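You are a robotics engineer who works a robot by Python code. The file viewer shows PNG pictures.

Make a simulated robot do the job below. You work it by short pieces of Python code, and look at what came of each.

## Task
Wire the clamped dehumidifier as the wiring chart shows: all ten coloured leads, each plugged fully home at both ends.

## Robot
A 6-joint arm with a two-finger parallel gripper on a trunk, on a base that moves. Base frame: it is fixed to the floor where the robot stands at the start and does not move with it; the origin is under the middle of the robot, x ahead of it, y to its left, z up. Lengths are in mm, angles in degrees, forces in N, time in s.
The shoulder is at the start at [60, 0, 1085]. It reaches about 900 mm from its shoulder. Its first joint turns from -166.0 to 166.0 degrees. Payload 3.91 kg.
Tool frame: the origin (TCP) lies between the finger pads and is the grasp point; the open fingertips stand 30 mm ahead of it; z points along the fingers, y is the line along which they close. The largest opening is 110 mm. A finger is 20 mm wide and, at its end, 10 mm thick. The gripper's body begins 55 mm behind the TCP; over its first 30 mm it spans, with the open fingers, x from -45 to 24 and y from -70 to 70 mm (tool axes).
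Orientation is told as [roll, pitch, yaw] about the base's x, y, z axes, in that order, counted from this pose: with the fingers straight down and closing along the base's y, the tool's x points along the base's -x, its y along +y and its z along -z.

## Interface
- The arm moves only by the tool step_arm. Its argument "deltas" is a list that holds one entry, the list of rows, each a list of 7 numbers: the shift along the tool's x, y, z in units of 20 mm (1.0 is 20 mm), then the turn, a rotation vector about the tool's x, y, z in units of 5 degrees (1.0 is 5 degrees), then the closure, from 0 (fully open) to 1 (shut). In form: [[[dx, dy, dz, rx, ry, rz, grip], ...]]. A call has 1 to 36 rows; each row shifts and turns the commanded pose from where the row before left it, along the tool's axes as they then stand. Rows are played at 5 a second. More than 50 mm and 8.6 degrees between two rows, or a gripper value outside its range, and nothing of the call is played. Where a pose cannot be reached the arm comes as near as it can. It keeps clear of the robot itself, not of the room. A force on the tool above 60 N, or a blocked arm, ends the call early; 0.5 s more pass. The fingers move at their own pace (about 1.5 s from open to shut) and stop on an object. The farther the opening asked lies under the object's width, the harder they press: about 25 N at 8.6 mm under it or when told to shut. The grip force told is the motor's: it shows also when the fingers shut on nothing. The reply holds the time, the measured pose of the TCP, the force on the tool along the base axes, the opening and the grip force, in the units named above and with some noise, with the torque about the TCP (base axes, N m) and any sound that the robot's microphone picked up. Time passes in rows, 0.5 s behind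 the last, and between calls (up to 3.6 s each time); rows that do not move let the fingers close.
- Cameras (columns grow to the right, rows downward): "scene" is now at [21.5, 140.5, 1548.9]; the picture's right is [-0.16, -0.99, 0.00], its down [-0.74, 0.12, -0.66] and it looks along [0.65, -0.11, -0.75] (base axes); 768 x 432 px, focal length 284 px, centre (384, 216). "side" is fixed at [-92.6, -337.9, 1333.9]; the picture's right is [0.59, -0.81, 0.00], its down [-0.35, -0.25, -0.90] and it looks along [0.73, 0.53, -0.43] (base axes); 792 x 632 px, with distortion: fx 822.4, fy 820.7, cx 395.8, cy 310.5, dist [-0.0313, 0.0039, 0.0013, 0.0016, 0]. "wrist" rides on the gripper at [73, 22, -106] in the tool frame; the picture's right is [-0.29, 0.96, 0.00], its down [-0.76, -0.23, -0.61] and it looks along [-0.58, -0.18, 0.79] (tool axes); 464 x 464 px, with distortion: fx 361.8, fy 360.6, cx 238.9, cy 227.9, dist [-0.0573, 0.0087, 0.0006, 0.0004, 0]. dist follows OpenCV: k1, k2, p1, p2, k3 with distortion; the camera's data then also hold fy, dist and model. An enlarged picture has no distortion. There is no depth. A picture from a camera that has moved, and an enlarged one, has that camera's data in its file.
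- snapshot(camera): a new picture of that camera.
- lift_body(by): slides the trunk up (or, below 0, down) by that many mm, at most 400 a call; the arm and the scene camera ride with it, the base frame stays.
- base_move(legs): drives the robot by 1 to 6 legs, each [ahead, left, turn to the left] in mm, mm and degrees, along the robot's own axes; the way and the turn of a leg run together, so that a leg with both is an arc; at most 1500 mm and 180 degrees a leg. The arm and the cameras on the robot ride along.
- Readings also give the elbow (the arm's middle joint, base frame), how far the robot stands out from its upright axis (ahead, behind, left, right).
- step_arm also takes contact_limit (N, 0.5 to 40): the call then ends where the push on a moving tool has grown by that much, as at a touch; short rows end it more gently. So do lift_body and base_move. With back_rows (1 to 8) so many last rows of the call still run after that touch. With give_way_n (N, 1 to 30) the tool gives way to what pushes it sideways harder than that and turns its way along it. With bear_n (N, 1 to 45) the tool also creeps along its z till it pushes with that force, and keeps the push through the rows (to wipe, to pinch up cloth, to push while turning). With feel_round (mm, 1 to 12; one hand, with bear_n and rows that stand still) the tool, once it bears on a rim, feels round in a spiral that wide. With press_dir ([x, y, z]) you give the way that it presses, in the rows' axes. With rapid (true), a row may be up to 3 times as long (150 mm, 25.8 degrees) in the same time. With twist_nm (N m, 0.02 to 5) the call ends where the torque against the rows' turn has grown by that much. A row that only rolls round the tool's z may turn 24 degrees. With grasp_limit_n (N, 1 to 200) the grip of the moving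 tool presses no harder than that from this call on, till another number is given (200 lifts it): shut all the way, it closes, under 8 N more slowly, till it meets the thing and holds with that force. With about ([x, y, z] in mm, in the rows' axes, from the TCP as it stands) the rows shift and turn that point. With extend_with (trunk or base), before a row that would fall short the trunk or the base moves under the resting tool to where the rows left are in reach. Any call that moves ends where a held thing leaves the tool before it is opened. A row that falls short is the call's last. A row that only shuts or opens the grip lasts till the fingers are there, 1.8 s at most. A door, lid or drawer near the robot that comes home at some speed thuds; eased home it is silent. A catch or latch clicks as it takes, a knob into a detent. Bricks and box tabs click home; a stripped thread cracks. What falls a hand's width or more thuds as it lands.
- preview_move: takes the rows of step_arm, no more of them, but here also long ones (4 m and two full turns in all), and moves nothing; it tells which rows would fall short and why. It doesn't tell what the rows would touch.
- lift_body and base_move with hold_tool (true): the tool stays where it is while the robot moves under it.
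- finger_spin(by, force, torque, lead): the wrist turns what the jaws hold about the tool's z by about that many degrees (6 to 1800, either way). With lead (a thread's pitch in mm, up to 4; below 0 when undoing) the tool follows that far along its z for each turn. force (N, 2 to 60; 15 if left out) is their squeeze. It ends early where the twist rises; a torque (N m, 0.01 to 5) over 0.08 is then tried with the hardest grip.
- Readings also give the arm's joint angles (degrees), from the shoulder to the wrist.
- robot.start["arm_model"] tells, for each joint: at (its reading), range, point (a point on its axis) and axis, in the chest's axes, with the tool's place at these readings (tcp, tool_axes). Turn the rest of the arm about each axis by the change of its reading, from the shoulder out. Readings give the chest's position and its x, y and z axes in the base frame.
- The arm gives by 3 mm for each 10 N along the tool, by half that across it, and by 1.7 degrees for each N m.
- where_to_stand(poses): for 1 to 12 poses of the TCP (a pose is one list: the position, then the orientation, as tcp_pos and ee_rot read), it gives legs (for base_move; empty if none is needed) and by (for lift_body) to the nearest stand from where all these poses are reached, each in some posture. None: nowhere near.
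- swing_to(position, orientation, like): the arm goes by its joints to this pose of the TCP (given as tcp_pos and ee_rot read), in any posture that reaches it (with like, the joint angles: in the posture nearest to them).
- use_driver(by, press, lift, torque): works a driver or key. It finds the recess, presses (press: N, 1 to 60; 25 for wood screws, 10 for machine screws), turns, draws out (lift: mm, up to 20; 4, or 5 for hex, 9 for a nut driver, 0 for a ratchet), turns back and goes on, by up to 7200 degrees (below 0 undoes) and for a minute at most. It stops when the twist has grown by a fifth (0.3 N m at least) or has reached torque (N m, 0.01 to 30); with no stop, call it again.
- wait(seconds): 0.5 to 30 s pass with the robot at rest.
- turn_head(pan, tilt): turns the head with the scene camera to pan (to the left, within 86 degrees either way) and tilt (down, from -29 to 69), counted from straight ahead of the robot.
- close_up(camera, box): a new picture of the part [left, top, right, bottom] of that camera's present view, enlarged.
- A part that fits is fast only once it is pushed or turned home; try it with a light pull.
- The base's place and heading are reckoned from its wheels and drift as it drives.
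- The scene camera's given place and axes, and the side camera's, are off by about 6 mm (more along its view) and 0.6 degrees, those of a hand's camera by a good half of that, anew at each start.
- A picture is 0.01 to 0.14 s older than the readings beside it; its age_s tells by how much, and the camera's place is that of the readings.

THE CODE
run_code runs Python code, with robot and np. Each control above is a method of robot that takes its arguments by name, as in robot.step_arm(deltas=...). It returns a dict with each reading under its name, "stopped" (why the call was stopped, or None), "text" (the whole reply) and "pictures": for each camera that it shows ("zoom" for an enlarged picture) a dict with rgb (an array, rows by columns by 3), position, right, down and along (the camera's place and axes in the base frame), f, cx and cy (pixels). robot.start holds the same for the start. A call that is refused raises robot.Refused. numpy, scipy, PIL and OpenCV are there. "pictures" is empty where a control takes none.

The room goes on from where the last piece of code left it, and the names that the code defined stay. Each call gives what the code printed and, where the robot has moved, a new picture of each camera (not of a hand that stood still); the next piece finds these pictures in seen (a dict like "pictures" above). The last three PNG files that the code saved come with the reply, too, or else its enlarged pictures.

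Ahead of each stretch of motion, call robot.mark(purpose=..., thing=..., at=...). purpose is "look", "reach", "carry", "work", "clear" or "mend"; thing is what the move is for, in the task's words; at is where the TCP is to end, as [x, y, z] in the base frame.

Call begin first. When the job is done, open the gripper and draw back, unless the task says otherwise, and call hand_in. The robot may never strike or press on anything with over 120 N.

Request:
begin()

```text
The code runs in /workdir/runs/start0.
clock: 0.0
tcp_pos: [384.2, 45.3, 1157.2]
ee_rot: [0.0, 0.0, 0.0]
ft_force: [-0.5, 0.6, -0.5]
torque: [-0.01, -0.02, 0.01]
gripper_width: 110.1
gripper_force: 0.0
joint angles: [-7.9, 4.9, 0.0, 95.2, 0.0, 79.9, 7.9]
elbow: [61.0, 0.2, 1451.6]
trunk travel left (down, up): [-525.0, 65.0]
robot x, y, heading: [2.4, -0.2, 0.1]
stands out: [429.0, 296.0, 296.0, 296.0]
chest position: [0.6, 0.0, 1085.3]
chest axes: [[1.0, 0.0, -0.0002], [0.0, 1.0, -0.0005], [0.0002, 0.0005, 1.0]]
head pan, tilt: [-9.2, 48.5]
at 0 s; pictures: scene, wrist, side
```

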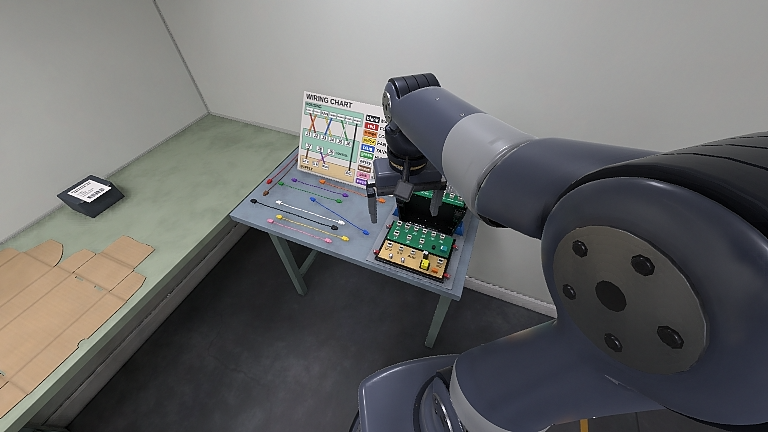

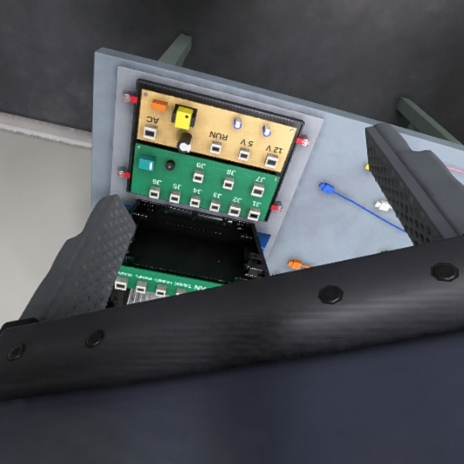

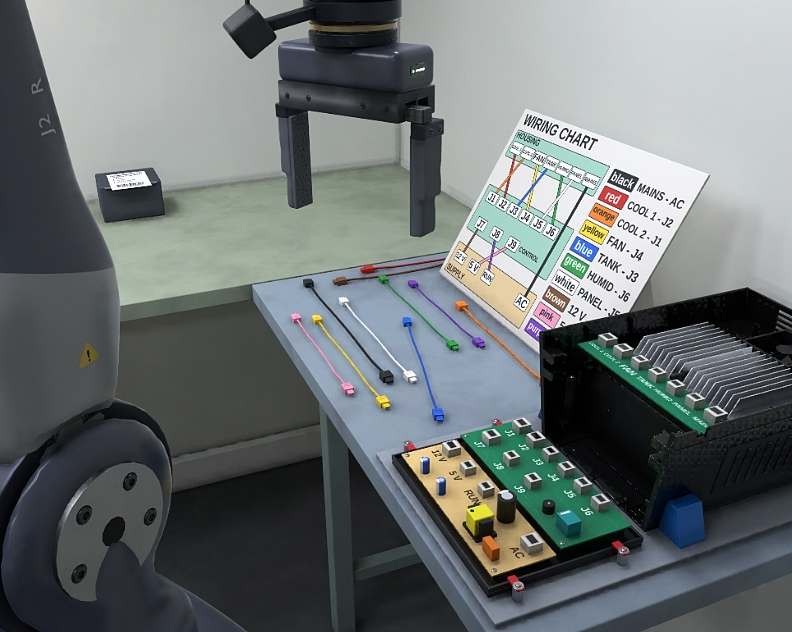

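```python
import json
print(robot.start.keys())
print(robot.start['arm_model'])
for k,v in robot.start['pictures'].items():
    print(k,{a:b for a,b in v.items() if a!='rgb'})
r=robot.close_up(camera='side',box=[430,100,720,360])
print(r['text'])
r=robot.close_up(camera='scene',box=[290,80,400,200])
r=robot.close_up(camera='side',box=[380,390,650,610])
```

```text
dict_keys(['stopped', 'text', 'clock', 'tcp_pos', 'ee_rot', 'ft_force', 'torque', 'gripper_width', 'gripper_force', 'joint angles', 'elbow', 'trunk travel left (down, up)', 'robot x, y, heading', 'stands out', 'chest position', 'chest axes', 'head pan, tilt', 'pictures', 'arm_model'])
{'at': [-7.89, 4.89, 0.0, 95.19, 0.0, 79.91, 7.88], 'range': [[-164.0, 164.0], [-84.0, 118.0], [0.0, 0.0], [2.0, 152.0], [-164.0, 164.0], [-115.0, 115.0], [-172.0, 172.0]], 'point': [[59.8, -0.5, -165.5], [59.8, -0.6, 0.2], [69.0, 0.7, 109.0], [60.8, -0.6, 365.4], [160.5, 13.2, 317.1], [383.3, 44.1, 277.1], [383.3, 44.2, 207.1]], 'axis': [[0.0002, 0.0005, -1.0], [-0.1372, 0.9905, 0.0005], [0.0, 0.0, 0.0], [-0.1372, 0.9905, 0.0005], [0.9753, 0.1352, -0.1749], [-0.1372, 0.9905, 0.0004], [0.0002, 0.0005, -1.0]], 'slides': [False, False, False, False, False, False, False], 'tcp': [383.4, 44.2, 72.1], 'tool_axes': [[-1.0, -0.0001, -0.0002], [-0.0002, 1.0, 0.0005], [0.0002, 0.0005, -1.0]]}
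scene {'position': array([  21.5,  140.5, 1548.9]), 'right': array([-1.601e-01, -9.871e-01,  5.000e-04]), 'down': array([-0.7394,  0.1196, -0.6625]), 'along': array([ 0.6539, -0.1065, -0.749 ]), 'f': 283.8, 'cx': 384.0, 'cy': 216.0, 'age_s': 0.038}
wrist {'position': array([ 312.5,   67.9, 1262. ]), 'right': array([2.901e-01, 9.570e-01, 8.000e-04]), 'down': array([ 0.7598, -0.2309,  0.6077]), 'along': array([ 0.5817, -0.1758, -0.7942]), 'f': 361.8, 'cx': 238.9, 'cy': 227.9, 'fy': 360.6, 'dist': array([-0.0573,  0.0087,  0.0006,  0.0004,  0.    ]), 'model': 'radial', 'age_s': 0.036}
side {'position': array([ -92.6, -337.9, 1333.9]), 'right': array([ 0.5861, -0.8102,  0.    ]), 'down': array([-0.3476, -0.2514, -0.9033]), 'along': array([ 0.7319,  0.5295, -0.429 ]), 'f': 822.4, 'cx': 395.8, 'cy': 310.5, 'fy': 820.7, 'dist': array([-0.0313,  0.0039,  0.0013,  0.0016,  0.    ]), 'model': 'radial', 'age_s': 0.055}
2.41 times; it has an f, cx and cy of its own
at 0 s; pictures: 002_zoom.png, 003_zoom.png, 004_zoom.png
```

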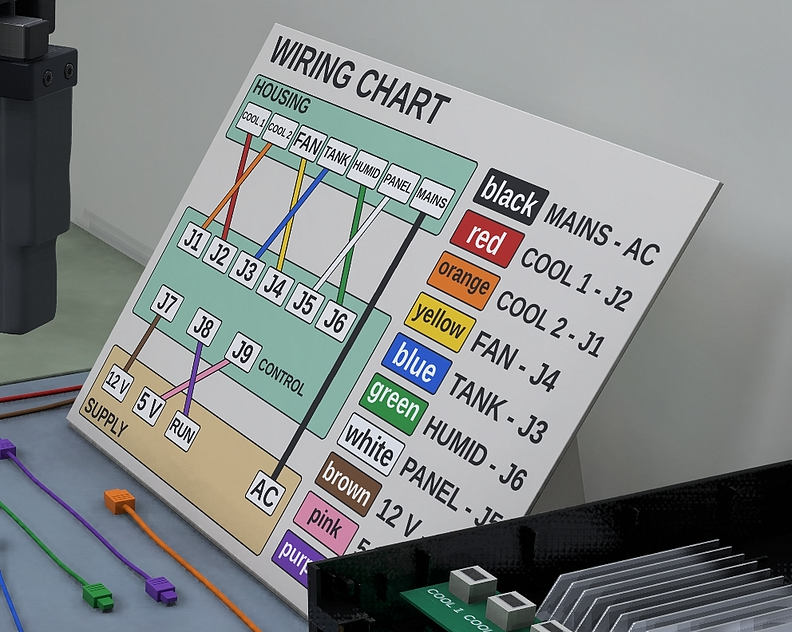

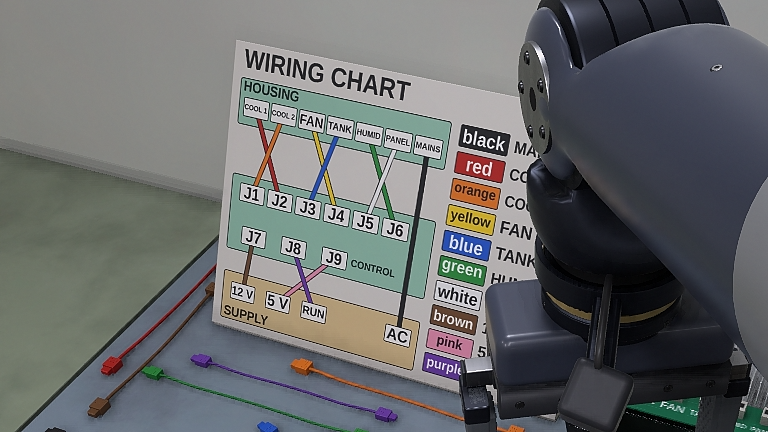

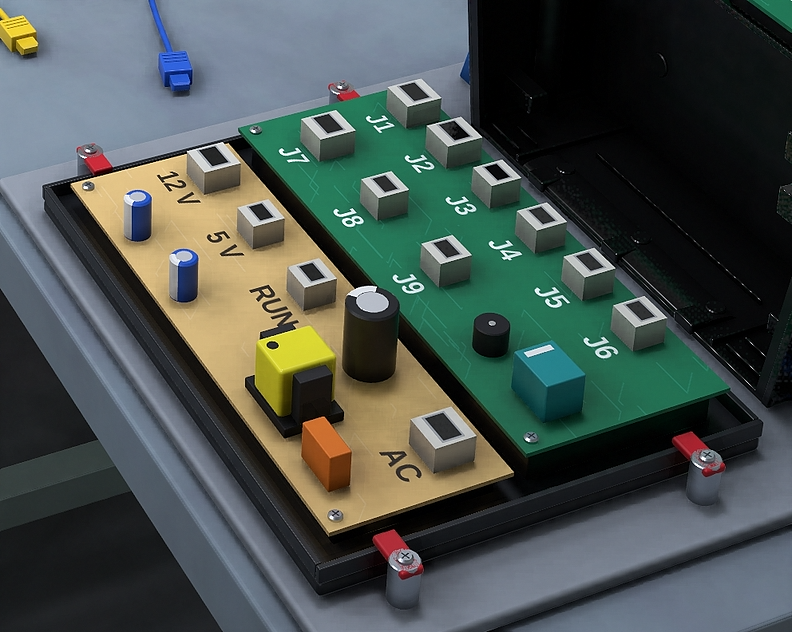

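```python
Z={}
def cu(name,cam,box):
    r=robot.close_up(camera=cam,box=box)
    Z[name]=r['pictures']['zoom']
    return Z[name]
cu('s_l1','side',[280,250,440,378])
cu('s_l2','side',[330,325,470,437])
cu('s_h','side',[570,320,740,455])
```

```text
at 0 s; pictures: 005_zoom.png, 006_zoom.png, 007_zoom.png
```

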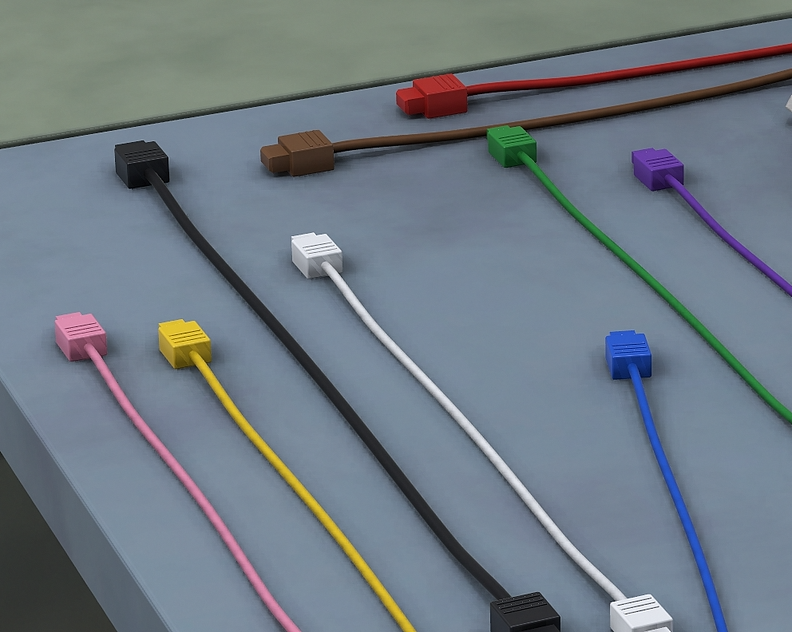

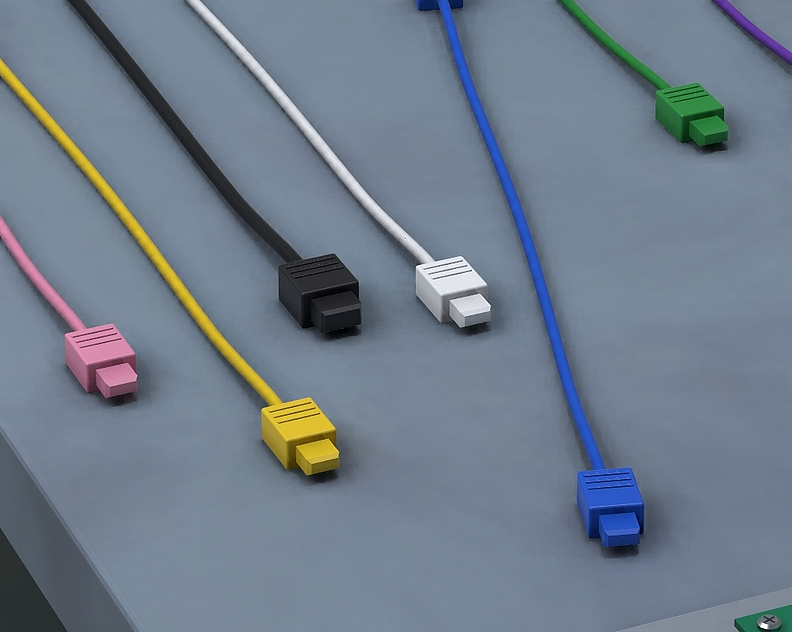

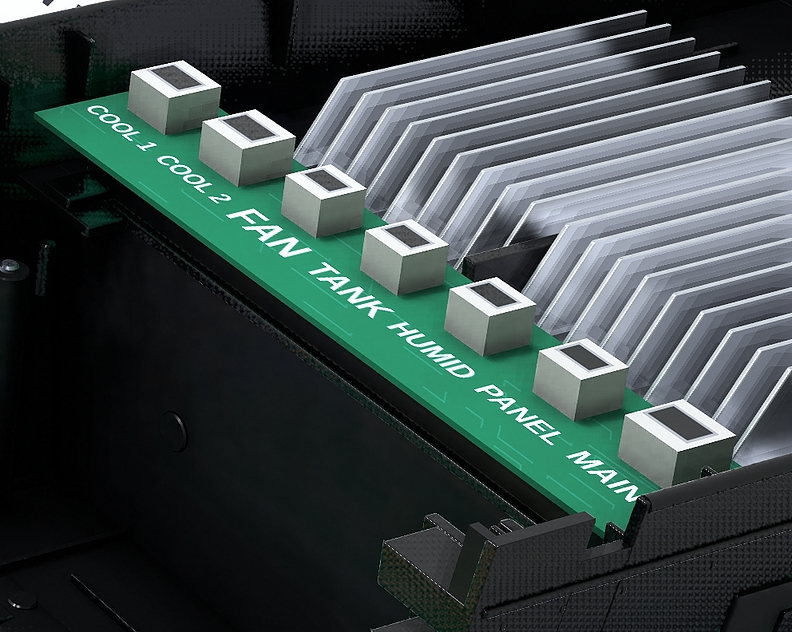

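```python
cu('c_l1','scene',[240,160,380,250])
cu('c_b','scene',[365,180,485,290])
cu('w_b','wrist',[110,70,310,270])
```

```text
at 0 s; pictures: 008_zoom.png, 009_zoom.png, 010_zoom.png
```

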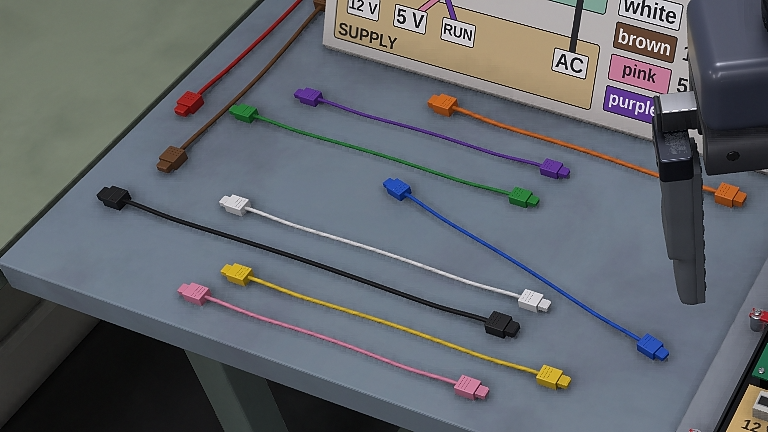

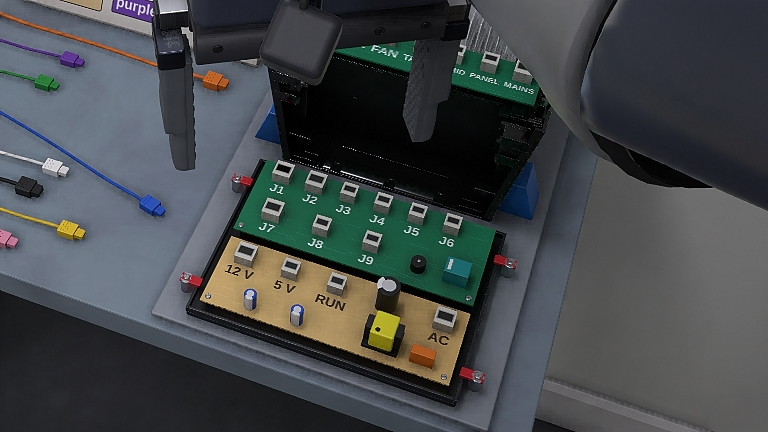

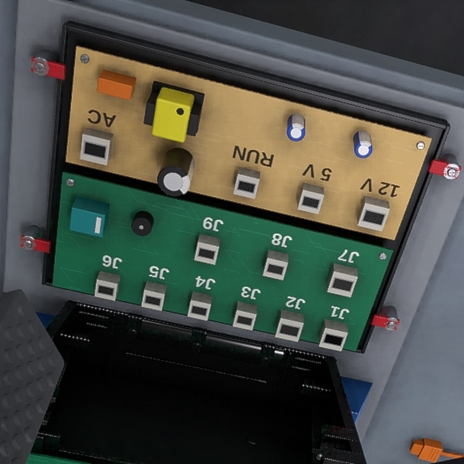

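```python
import cv2
from PIL import Image
def camvec(c):
    R=np.array([c['right'],c['down'],c['along']],float)
    u,s,vt=np.linalg.svd(R); R=u@vt
    return np.array(c['position'],float),R
def ray(c,u,v):
    p,R=camvec(c)
    fx=c['f']; fy=c.get('fy',fx)
    if 'dist' in c and c['dist'] is not None:
        K=np.array([[fx,0,c['cx']],[0,fy,c['cy']],[0,0,1.]])
        xy=cv2.undistortPoints(np.array([[[u,v]]],float),K,np.array(c['dist'],float))[0,0]
    else: xy=np.array([(u-c['cx'])/fx,(v-c['cy'])/fy])
    d=R.T@np.array([xy[0],xy[1],1.]); return p,d/np.linalg.norm(d)
def proj(c,P):
    p,R=camvec(c); P=np.atleast_2d(np.array(P,float)); q=(P-p)@R.T
    x=q[:,0]/q[:,2]; y=q[:,1]/q[:,2]
    if 'dist' in c and c['dist'] is not None:
        k1,k2,p1,p2,k3=c['dist']; r2=x*x+y*y; k=1+k1*r2+k2*r2*r2+k3*r2**3
        x,y=x*k+2*p1*x*y+p2*(r2+2*x*x), y*k+p1*(r2+2*y*y)+2*p2*x*y
    return np.stack([c['cx']+c['f']*x,c['cy']+c.get('fy',c['f'])*y],1)
def tri(*obs):
    A=np.zeros((3,3));b=np.zeros(3);rs=[]
    for c,u,v in obs:
        p,d=ray(c,u,v); M=np.eye(3)-np.outer(d,d); A+=M;b+=M@p; rs.append((p,M))
    X=np.linalg.solve(A,b)
    return X,[round(float(np.linalg.norm(M@(X-p))),1) for p,M in rs]
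def onz(c,u,v,z):
    p,d=ray(c,u,v); return p+d*(z-p[2])/d[2]
np.set_printoptions(precision=1,suppress=True,linewidth=160)
print({k:v for k,v in Z['s_h'].items() if k!='rgb'})
cu('s_b1','side',[430,405,562,510])
cu('s_b2','side',[500,455,632,560])
cu('c_b2','scene',[375,208,465,288])
```

```text
{'position': array([ -92.6, -337.9, 1333.9]), 'right': array([ 0.6, -0.8,  0. ]), 'down': array([-0.3, -0.3, -0.9]), 'along': array([ 0.7,  0.5, -0.4]), 'f': 3804.4, 'cx': -806.2, 'cy': -41.6, 'age_s': 0.055}
at 0 s; pictures: 011_zoom.png, 012_zoom.png, 013_zoom.png
```

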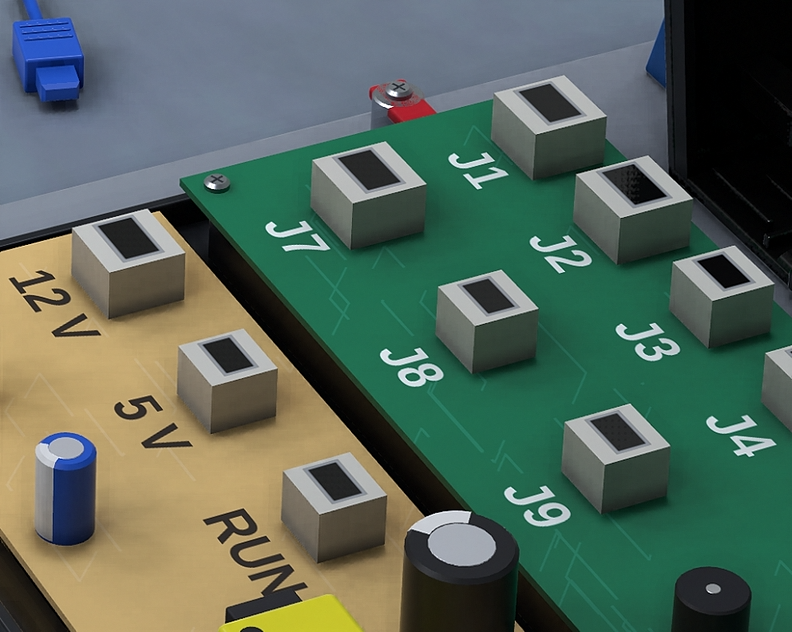

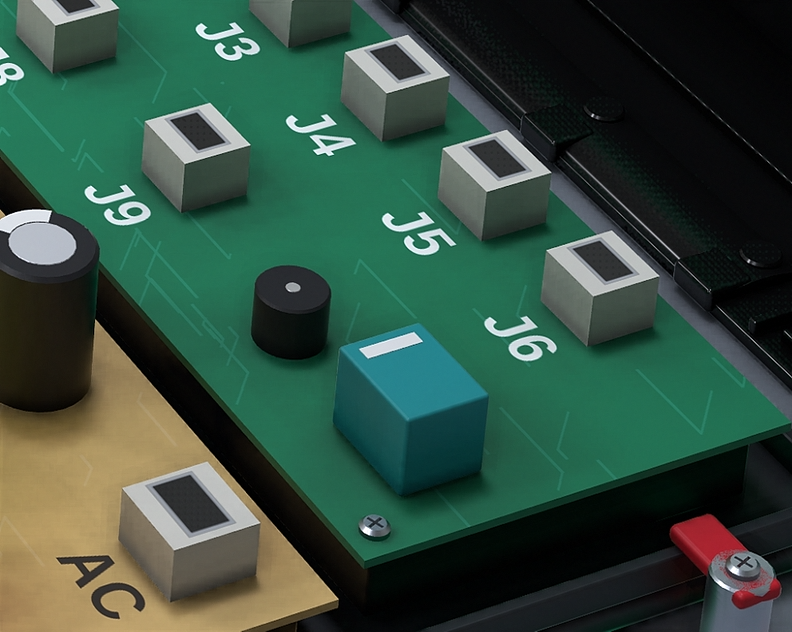

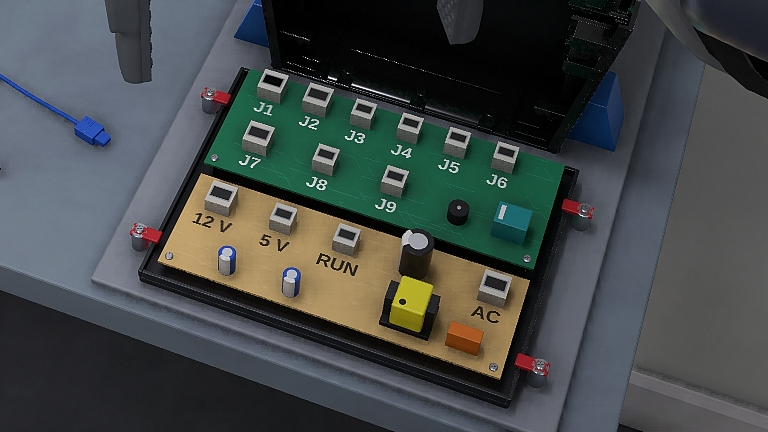

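```python
obs={
'J1':[('s_b1',549,101),('c_b2',272,79),('w_b',333,338)],
'J2':[('s_b1',633,181),('c_b2',319,93),('w_b',289,330)],
'J3':[('s_b1',723,270),('c_b2',364,107),('w_b',245,321)],
'J4':[('s_b2',396,60),('c_b2',410,121),('w_b',199,311)],
'J5':[('s_b2',495,155),('c_b2',457,136),('w_b',153,302)],
'J6':[('s_b2',600,259),('c_b2',506,150),('w_b',106,292)],
'J7':[('s_b1',368,168),('c_b2',258,131),('w_b',342,284)],
'J8':[('s_b1',487,293),('c_b2',326,153),('w_b',275,269)],
'J9':[('s_b1',617,428),('c_b2',394,174),('w_b',207,253)],
'12V':[('s_b1',128,236),('c_b2',221,193),('w_b',375,217)],
'5V':[('s_b1',227,353),('c_b2',283,213),('w_b',311,202)],
'RUN':[('s_b1',334,477),('c_b2',346,233),('w_b',246,186)],
'AC':[('s_b2',189,492),('c_b2',496,282),('w_b',95,151)],
'MAINS':[('s_h',677,420),('c_b',522,69)],
'PANEL':[('s_h',580,358),('c_b',490,60)],
'blueA':[('s_l2',610,485),('c_l1',651,344)],
'yelA':[('s_l2',298,417),('c_l1',549,375)],
'pinkA':[('s_l2',100,342),('c_l1',467,384)],
'blackA':[('s_l2',318,271),('c_l1',498,321)],
'whiteA':[('s_l2',451,274),('c_l1',531,297)],
'greenA':[('s_l2',689,100),('c_l1',520,194)],
'blueB':[('s_l1',629,345),('c_l1',398,186)],
'yelB':[('s_l1',185,333),('c_l1',238,272)],
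'pinkB':[('s_l1',81,326),('c_l1',194,291)],
'blackB':[('s_l1',142,153),('c_l1',115,195)],
'whiteB':[('s_l1',317,245),('c_l1',236,202)],
'greenB':[('s_l1',512,137),('c_l1',245,111)],
'purpleB':[('s_l1',658,160),('c_l1',310,94)],
'redA':[('s_l1',440,82),('c_l1',190,99)],
'brownA':[('s_l1',305,138),('c_l1',173,155)],
}
for k,o in obs.items():
    print(k,*tri(*[(Z[n],u,v) for n,u,v in o]))
cu('s_l3','side',[410,230,542,335])
cu('c_l2','scene',[255,135,345,205])
cu('w_h','wrist',[95,245,235,335])
```

```text
J1 [607.7  -2.4 835.7] [0.5, 3.4, 3.3]
J2 [592.5 -27.5 836.4] [0.6, 4.1, 3.8]
J3 [578.8 -52.1 835. ] [0.7, 4.2, 3.8]
J4 [563.9 -76.8 834.9] [0.5, 3.9, 3.5]
J5 [ 549.2 -101.5  834.7] [0.6, 4.0, 3.5]
J6 [ 534.3 -126.6  834.5] [0.8, 4.4, 3.8]
J7 [570.1  13.7 835.5] [0.9, 3.5, 3.3]
J8 [548.3 -22.2 835.3] [0.6, 3.9, 3.6]
J9 [527.3 -57.8 834.7] [0.3, 3.9, 3.6]
12V [535.2  42.5 828.4] [0.6, 4.1, 4.1]
5V [515.6   9.8 828.4] [0.6, 4.0, 3.8]
RUN [495.8 -22.6 828.6] [0.4, 3.8, 3.5]
AC [451.6 -96.2 829. ] [0.9, 4.7, 4.1]
MAINS [ 608.7 -197.4  921.4] [1.1, 1.1]
PANEL [ 621.1 -174.5  922.2] [0.4, 0.4]
blueA [608.  106.9 809. ] [0.5, 0.5]
yelA [594.2 178.4 806.8] [0.5, 0.5]
pinkA [595.4 233.9 806.1] [1.0, 1.0]
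blackA [645.2 210.5 809. ] [0.9, 0.9]
whiteA [664.4 186.5 807.6] [1.2, 1.2]
greenA [769.2 188.7 807.4] [1.3, 1.3]
blueB [793.  280.7 806.9] [1.5, 1.5]
yelB [724.7 395.5 804.9] [1.3, 1.3]
pinkB [711.9 425.7 803.7] [1.4, 1.4]
blackB [817.7 493.9 806.5] [1.8, 1.8]
whiteB [796.3 402.5 805.7] [1.7, 1.7]
greenB [899.8 403.4 806.5] [1.7, 1.7]
purpleB [911.4 352.2 807.2] [1.8, 1.8]
redA [918.2 447.6 809.5] [1.7, 1.7]
brownA [853.1 453.9 809.5] [1.5, 1.5]
at 0 s; pictures: 014_zoom.png, 015_zoom.png, 016_zoom.png
```

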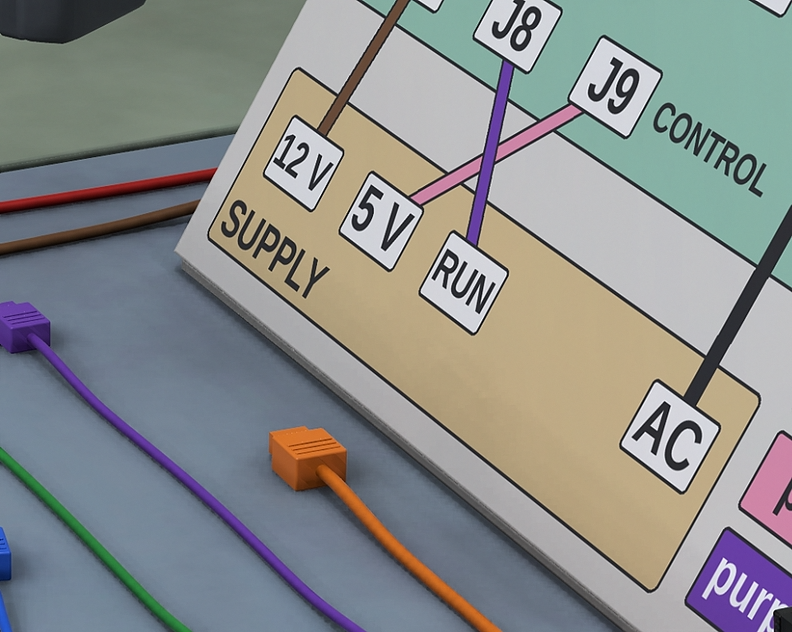

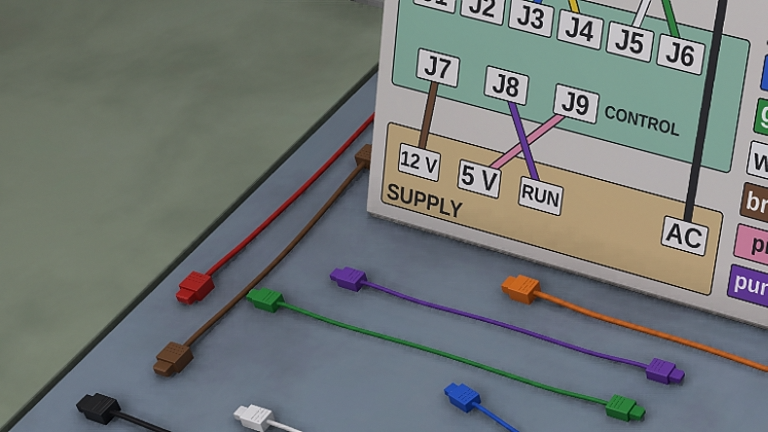

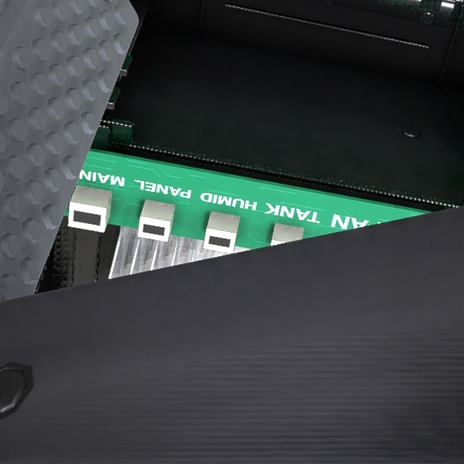

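```python
S0=robot.start['pictures']
th=np.radians(-30.6); Ux=np.array([np.cos(th),np.sin(th),0]); Vx=np.array([-np.sin(th),np.cos(th),0]); Zx=np.array([0,0,1.])
RT=np.array([Ux,Vx,Zx])
def T_(p): return RT@np.array(p,float)
def B_(p): return RT.T@np.array(p,float)
sc=S0['scene']; sd=S0['side']
print('table corner FL',T_(tri((sc,230,215),(sd,252,284))[0]),T_(onz(sc,230,215,797)))
print('table FR',T_(onz(sc,461,296,797)), T_(onz(sc,478,222,797)))
print('table left',T_(onz(sc,298,147,797)))
print('chart BL',T_(tri((Z['c_l2'],368,212),(Z['s_l3'],176,252))[0]))
print('chart TL',T_(tri((sc,304.5,91.5),(sd,526,109))[0]))
print('chart bottom',T_(onz(Z['c_l2'],768,322,800)))
p,d=ray(sd,711,175); 
for t in range(1000,1300,50): print(' chart TR cand',T_(p+t*d))
for z in (700,750,800):
  print('bench',z,T_(onz(sc,0,420,z)),T_(onz(sc,230,215,z)),T_(onz(sd,120,305,z)),T_(onz(sd,250,288,z)))
print('bench box',T_(tri((sc,87,189),(sd,127,179))[0]))
print('leg',T_(onz(sc,302,294,0)),T_(onz(sc,429,347,0)))
for n,(u,v) in dict(orangeB=(444,101),orangeA=(729,192),purpleA=(553,166),brownB=(320,3)).items(): print(n,T_(onz(Z['c_l1'],u,v,808)))
cu('s_g','side',[210,0,470,250])
cu('s_f1','side',[255,95,345,215])
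cu('s_f2','side',[385,110,475,245])
```

```text
table corner FL [368.2 880.6 799.9] [371.4 884.3 797. ]
table FR [364.4  60.8 797. ] [659.7  60.  797. ]
table left [811.4 886.  797. ]
chart BL [664.8 792.9 805.8]
chart TL [ 807.7  785.2 1066.1]
chart bottom [671.9 505.9 800. ]
 chart TR cand [ 776.3  344.6 1076.6]
 chart TR cand [ 810.5  378.7 1063.8]
 chart TR cand [ 844.7  412.9 1050.9]
 chart TR cand [ 878.9  447.  1038. ]
 chart TR cand [ 913.1  481.1 1025.2]
 chart TR cand [ 947.3  515.2 1012.3]
bench 700 [-314.5 1035.2  700. ] [426.2 981.3 700. ] [ 171.1 1109.7  700. ] [ 409.6 1089.4  700. ]
bench 750 [-299.1  982.   750. ] [397.9 931.3 750. ] [164.8 995.5 750. ] [384.5 976.8 750. ]
bench 800 [-283.7  928.8  800. ] [369.7 881.3 800. ] [158.6 881.3 800. ] [359.5 864.2 800. ]
bench box [ 240.8 1360.6  866.5]
leg [479.3 855.6   0. ] [465.3  83.9   0. ]
orangeB [639.5 661.  808. ]
orangeA [627.5 406.3 808. ]
purpleA [603.9 544.3 808. ]
brownB [713.  826.4 808. ]
at 0 s; pictures: 017_zoom.png, 018_zoom.png, 019_zoom.png
```

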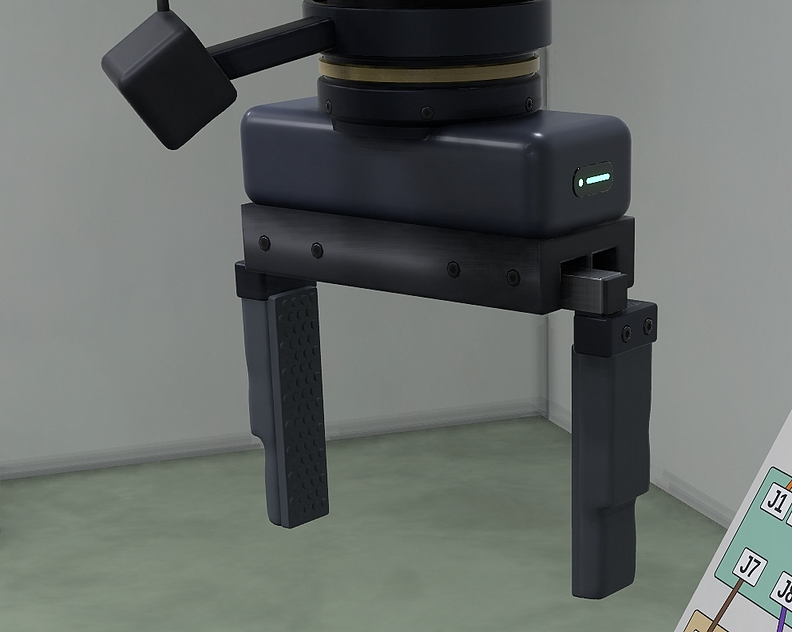

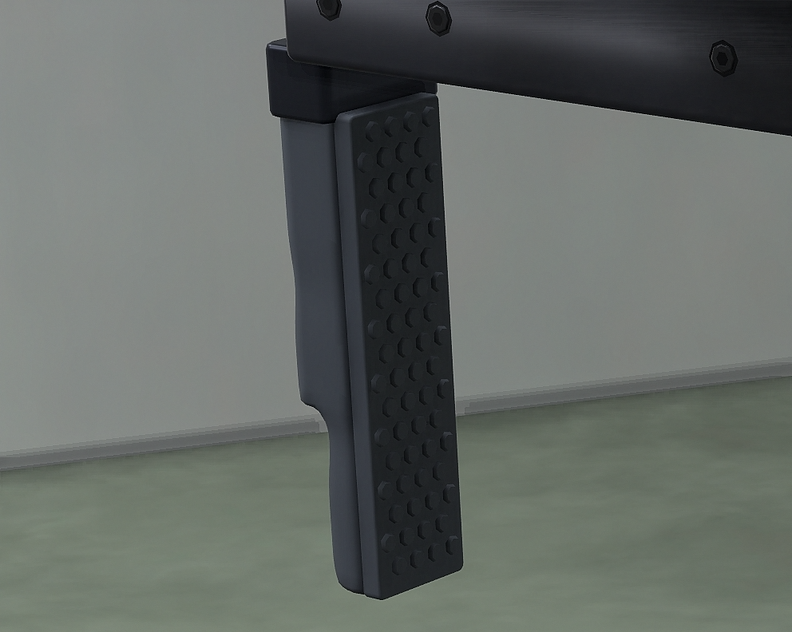

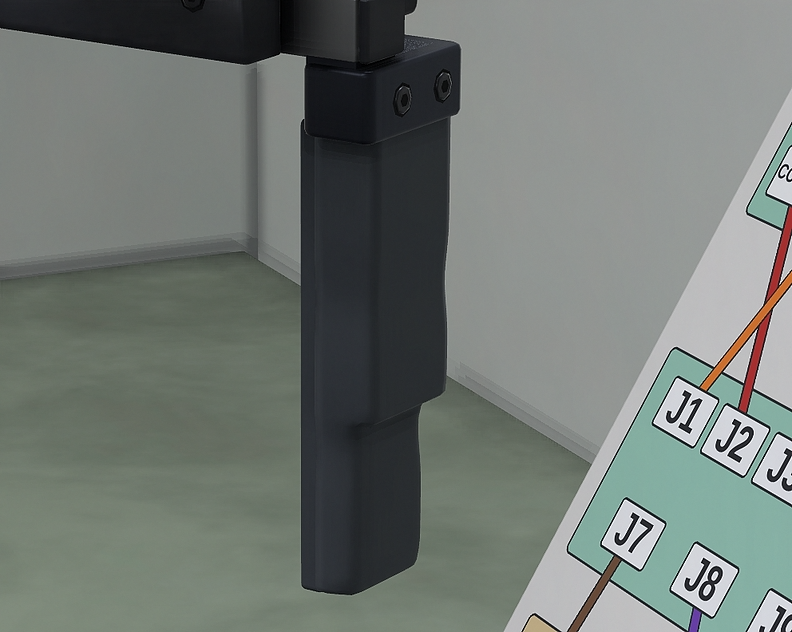

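```python
def save(img,name,scale=1,box=None,grid=0):
    im=img
    if box is not None: im=img[box[1]:box[3],box[0]:box[2]]
    im=cv2.resize(im,None,fx=scale,fy=scale,interpolation=cv2.INTER_CUBIC)
    Image.fromarray(im).save(name)
cu('s_p1','side',[335,350,467,455])
cu('s_p2','side',[310,240,442,345])
a=Z['s_p1']['rgb']; b=Z['s_p2']['rgb']
Image.fromarray(a).save('a.png'); 
save(a,'b.png',3,(40,100,520,380))
save(b,'c.png',3,(120,120,420,300))
```

```text
at 0 s; pictures: a.png, b.png, c.png
```

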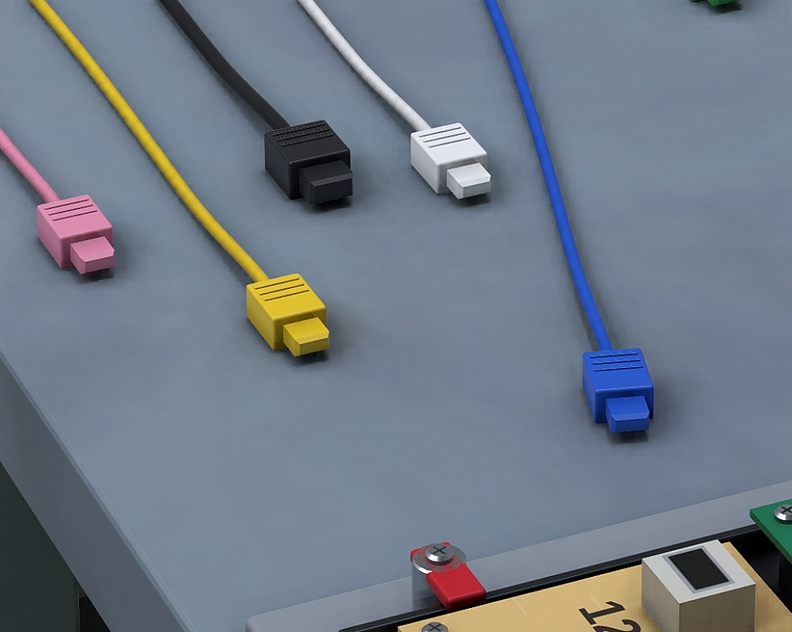

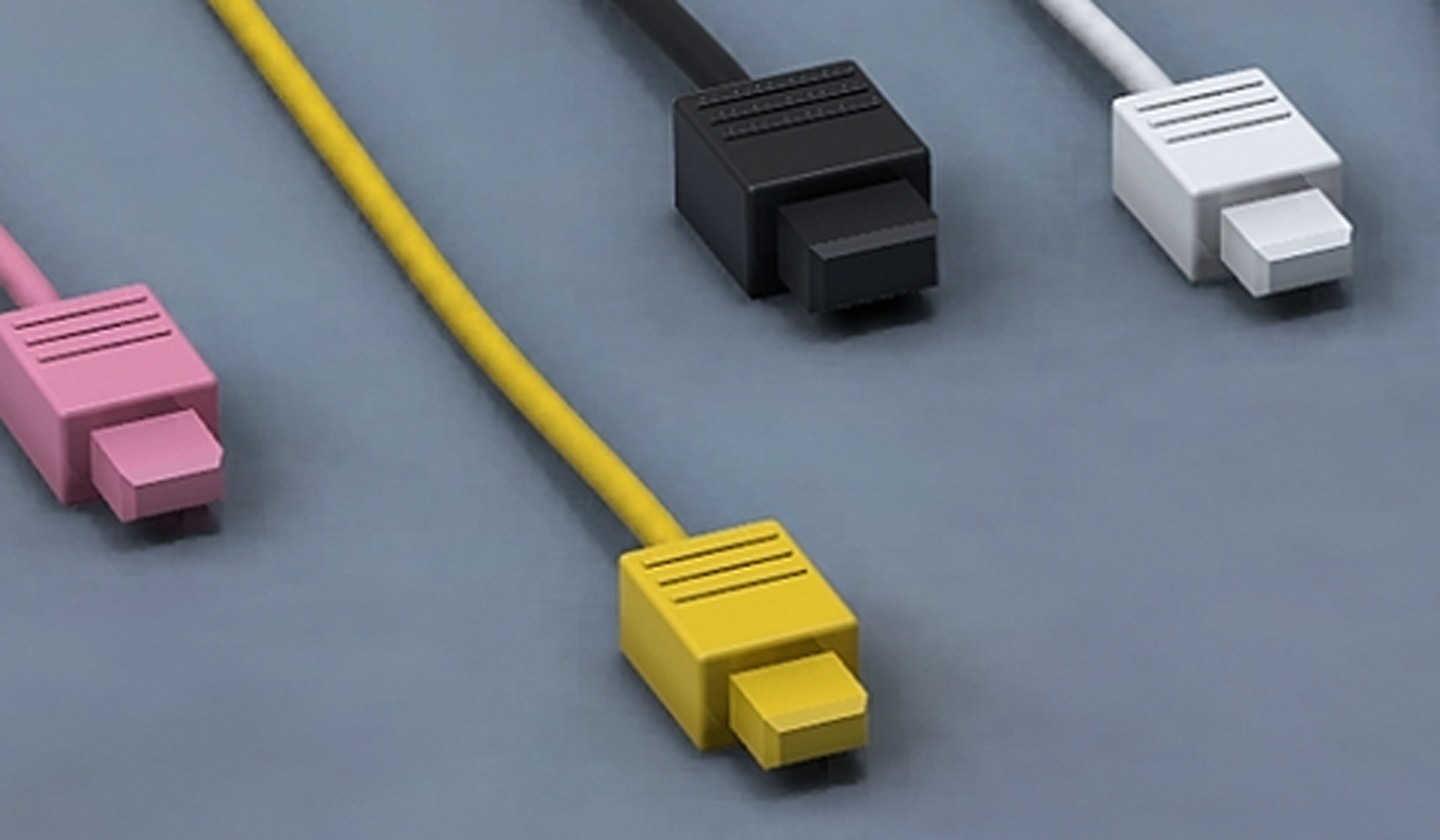

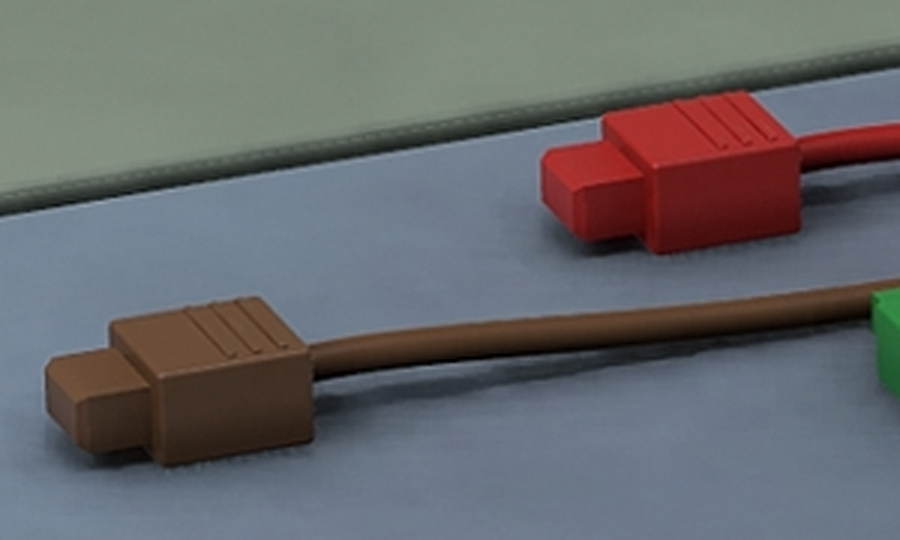

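```python
from scipy.optimize import least_squares
from scipy.spatial.transform import Rotation as Rot
def unz(pt,box,s): return ((pt[0]+.5)/s-.5+box[0],(pt[1]+.5)/s-.5+box[1])
def fitdims(c,pts,z0,yaw0,p0):
    # pts: list of (signs fn, uv)
    def model(x):
        px,py,yaw,L,W,H,l,w,h=x
        n=np.array([np.cos(yaw),np.sin(yaw),0]); s=np.array([-n[1],n[0],0])
        o=np.array([px,py,z0+H/2]); out=[]
        for (kind,a,b,cc),uv in pts:
            if kind=='b': out.append(o-n*L*a+s*W/2*b+Zx*H/2*cc)
            else: out.append(o+n*l*a+s*w/2*b+Zx*h/2*cc)
        return np.array(out)
    uv=np.array([u for _,u in pts])
    r=least_squares(lambda x:(proj(c,model(x))-uv).ravel(),[p0[0],p0[1],yaw0,15,12,9,8,8,5])
    return r.x,np.abs(r.fun).max()
bx=(40,100)
pts=[(('b',1,-1,1),(619,553)),(('b',1,1,1),(774,519)),(('b',0,1,1),(859,621)),(('b',0,-1,1),(701,657)),(('b',0,-1,-1),(702,752)),(('b',1,-1,-1),(620,647)),
(('n',0,-1,1),(729,675)),(('n',0,1,1),(832,651)),(('n',0,-1,-1),(730,729)),(('n',1,-1,-1),(773,779)),(('n',1,-1,1),(771,724)),(('n',1,1,1),(873,700))]
print(fitdims(Z['s_p1'],[(a,unz(b,bx,3)) for a,b in pts],797,-2.1,(594,178)))
pts=[(('b',1,-1,1),(673,98)),(('b',1,1,1),(852,58)),(('b',0,1,1),(931,148)),(('b',0,-1,1),(750,189)),(('b',0,-1,-1),(752,299)),(('b',1,-1,-1),(674,205)),
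(('n',0,-1,1),(778,208)),(('n',0,1,1),(905,179)),(('n',0,-1,-1),(779,276)),(('n',1,-1,-1),(817,322)),(('n',1,-1,1),(816,252)),(('n',1,1,1),(943,222))]
print(fitdims(Z['s_p1'],[(a,unz(b,bx,3)) for a,b in pts],797,-2.1,(645,210)))
bx=(120,120)
pts=[(('b',1,-1,1),(262,294)),(('b',1,1,1),(312,347)),(('b',0,1,1),(159,377)),(('b',0,-1,1),(109,321)),(('b',0,1,-1),(161,467)),(('b',1,1,-1),(314,440)),
(('n',0,-1,1),(116,348)),(('n',0,1,1),(151,386)),(('n',0,1,-1),(152,444)),(('n',1,1,-1),(78,458)),(('n',1,1,1),(77,400)),(('n',1,-1,1),(42,361))]
print(fitdims(Z['s_p2'],[(a,unz(b,bx,3)) for a,b in pts],797,2.6,(850,453)))
c=Z['s_b1']
for name,z,q in [('J7',835.5,[(312,160),(387,141),(427,183),(351,202)]),('J8',835.3,[(436,286),(504,269),(539,305),(471,323)]),('J7hole',835.5,[(338,156),(372,148),(400,180),(366,189)]),('J8hole',835.3,[(463,284),(491,277),(513,302),(486,309)]),('J8cham',835.3,[(456,283),(492,274),(519,304),(483,313)])]:
    P=np.array([T_(onz(c,u,v,z)) for u,v in q]); print(name,[round(float(np.linalg.norm(P[i]-P[(i+1)%4])),1) for i in range(4)])
print(T_(onz(c,471,323,835.3)),[T_(onz(c,473,374,z)) for z in (824,825,826)])
```

```text
(array([592.2, 173.8,  -2.1,  14.7,  11.5,   7.5,   7.1,   7.5,   4.3]), np.float64(0.7531157822530758))
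(array([643.5, 206.4,  -2.1,  14.6,  14. ,   9.1,   7.1,   9.8,   5.7]), np.float64(1.01642202439902))
(array([848.5, 460.5,   2.6,  14.9,  13. ,   9.2,   7.2,   9.4,   5.7]), np.float64(0.8604194477861427))
J7 [15.4, 14.6, 15.4, 14.4]
J8 [13.4, 11.6, 13.4, 11.8]
J7hole [6.9, 10.9, 7.0, 11.2]
J8hole [5.5, 7.9, 5.3, 7.9]
J8cham [7.1, 9.5, 7.0, 9.5]
[475.6 253.5 835.3] [array([477. , 253.9, 824. ]), array([476.3, 252.7, 825. ]), array([475.5, 251.5, 826. ])]
at 0 s; pictures: none, as the robot has not moved
```

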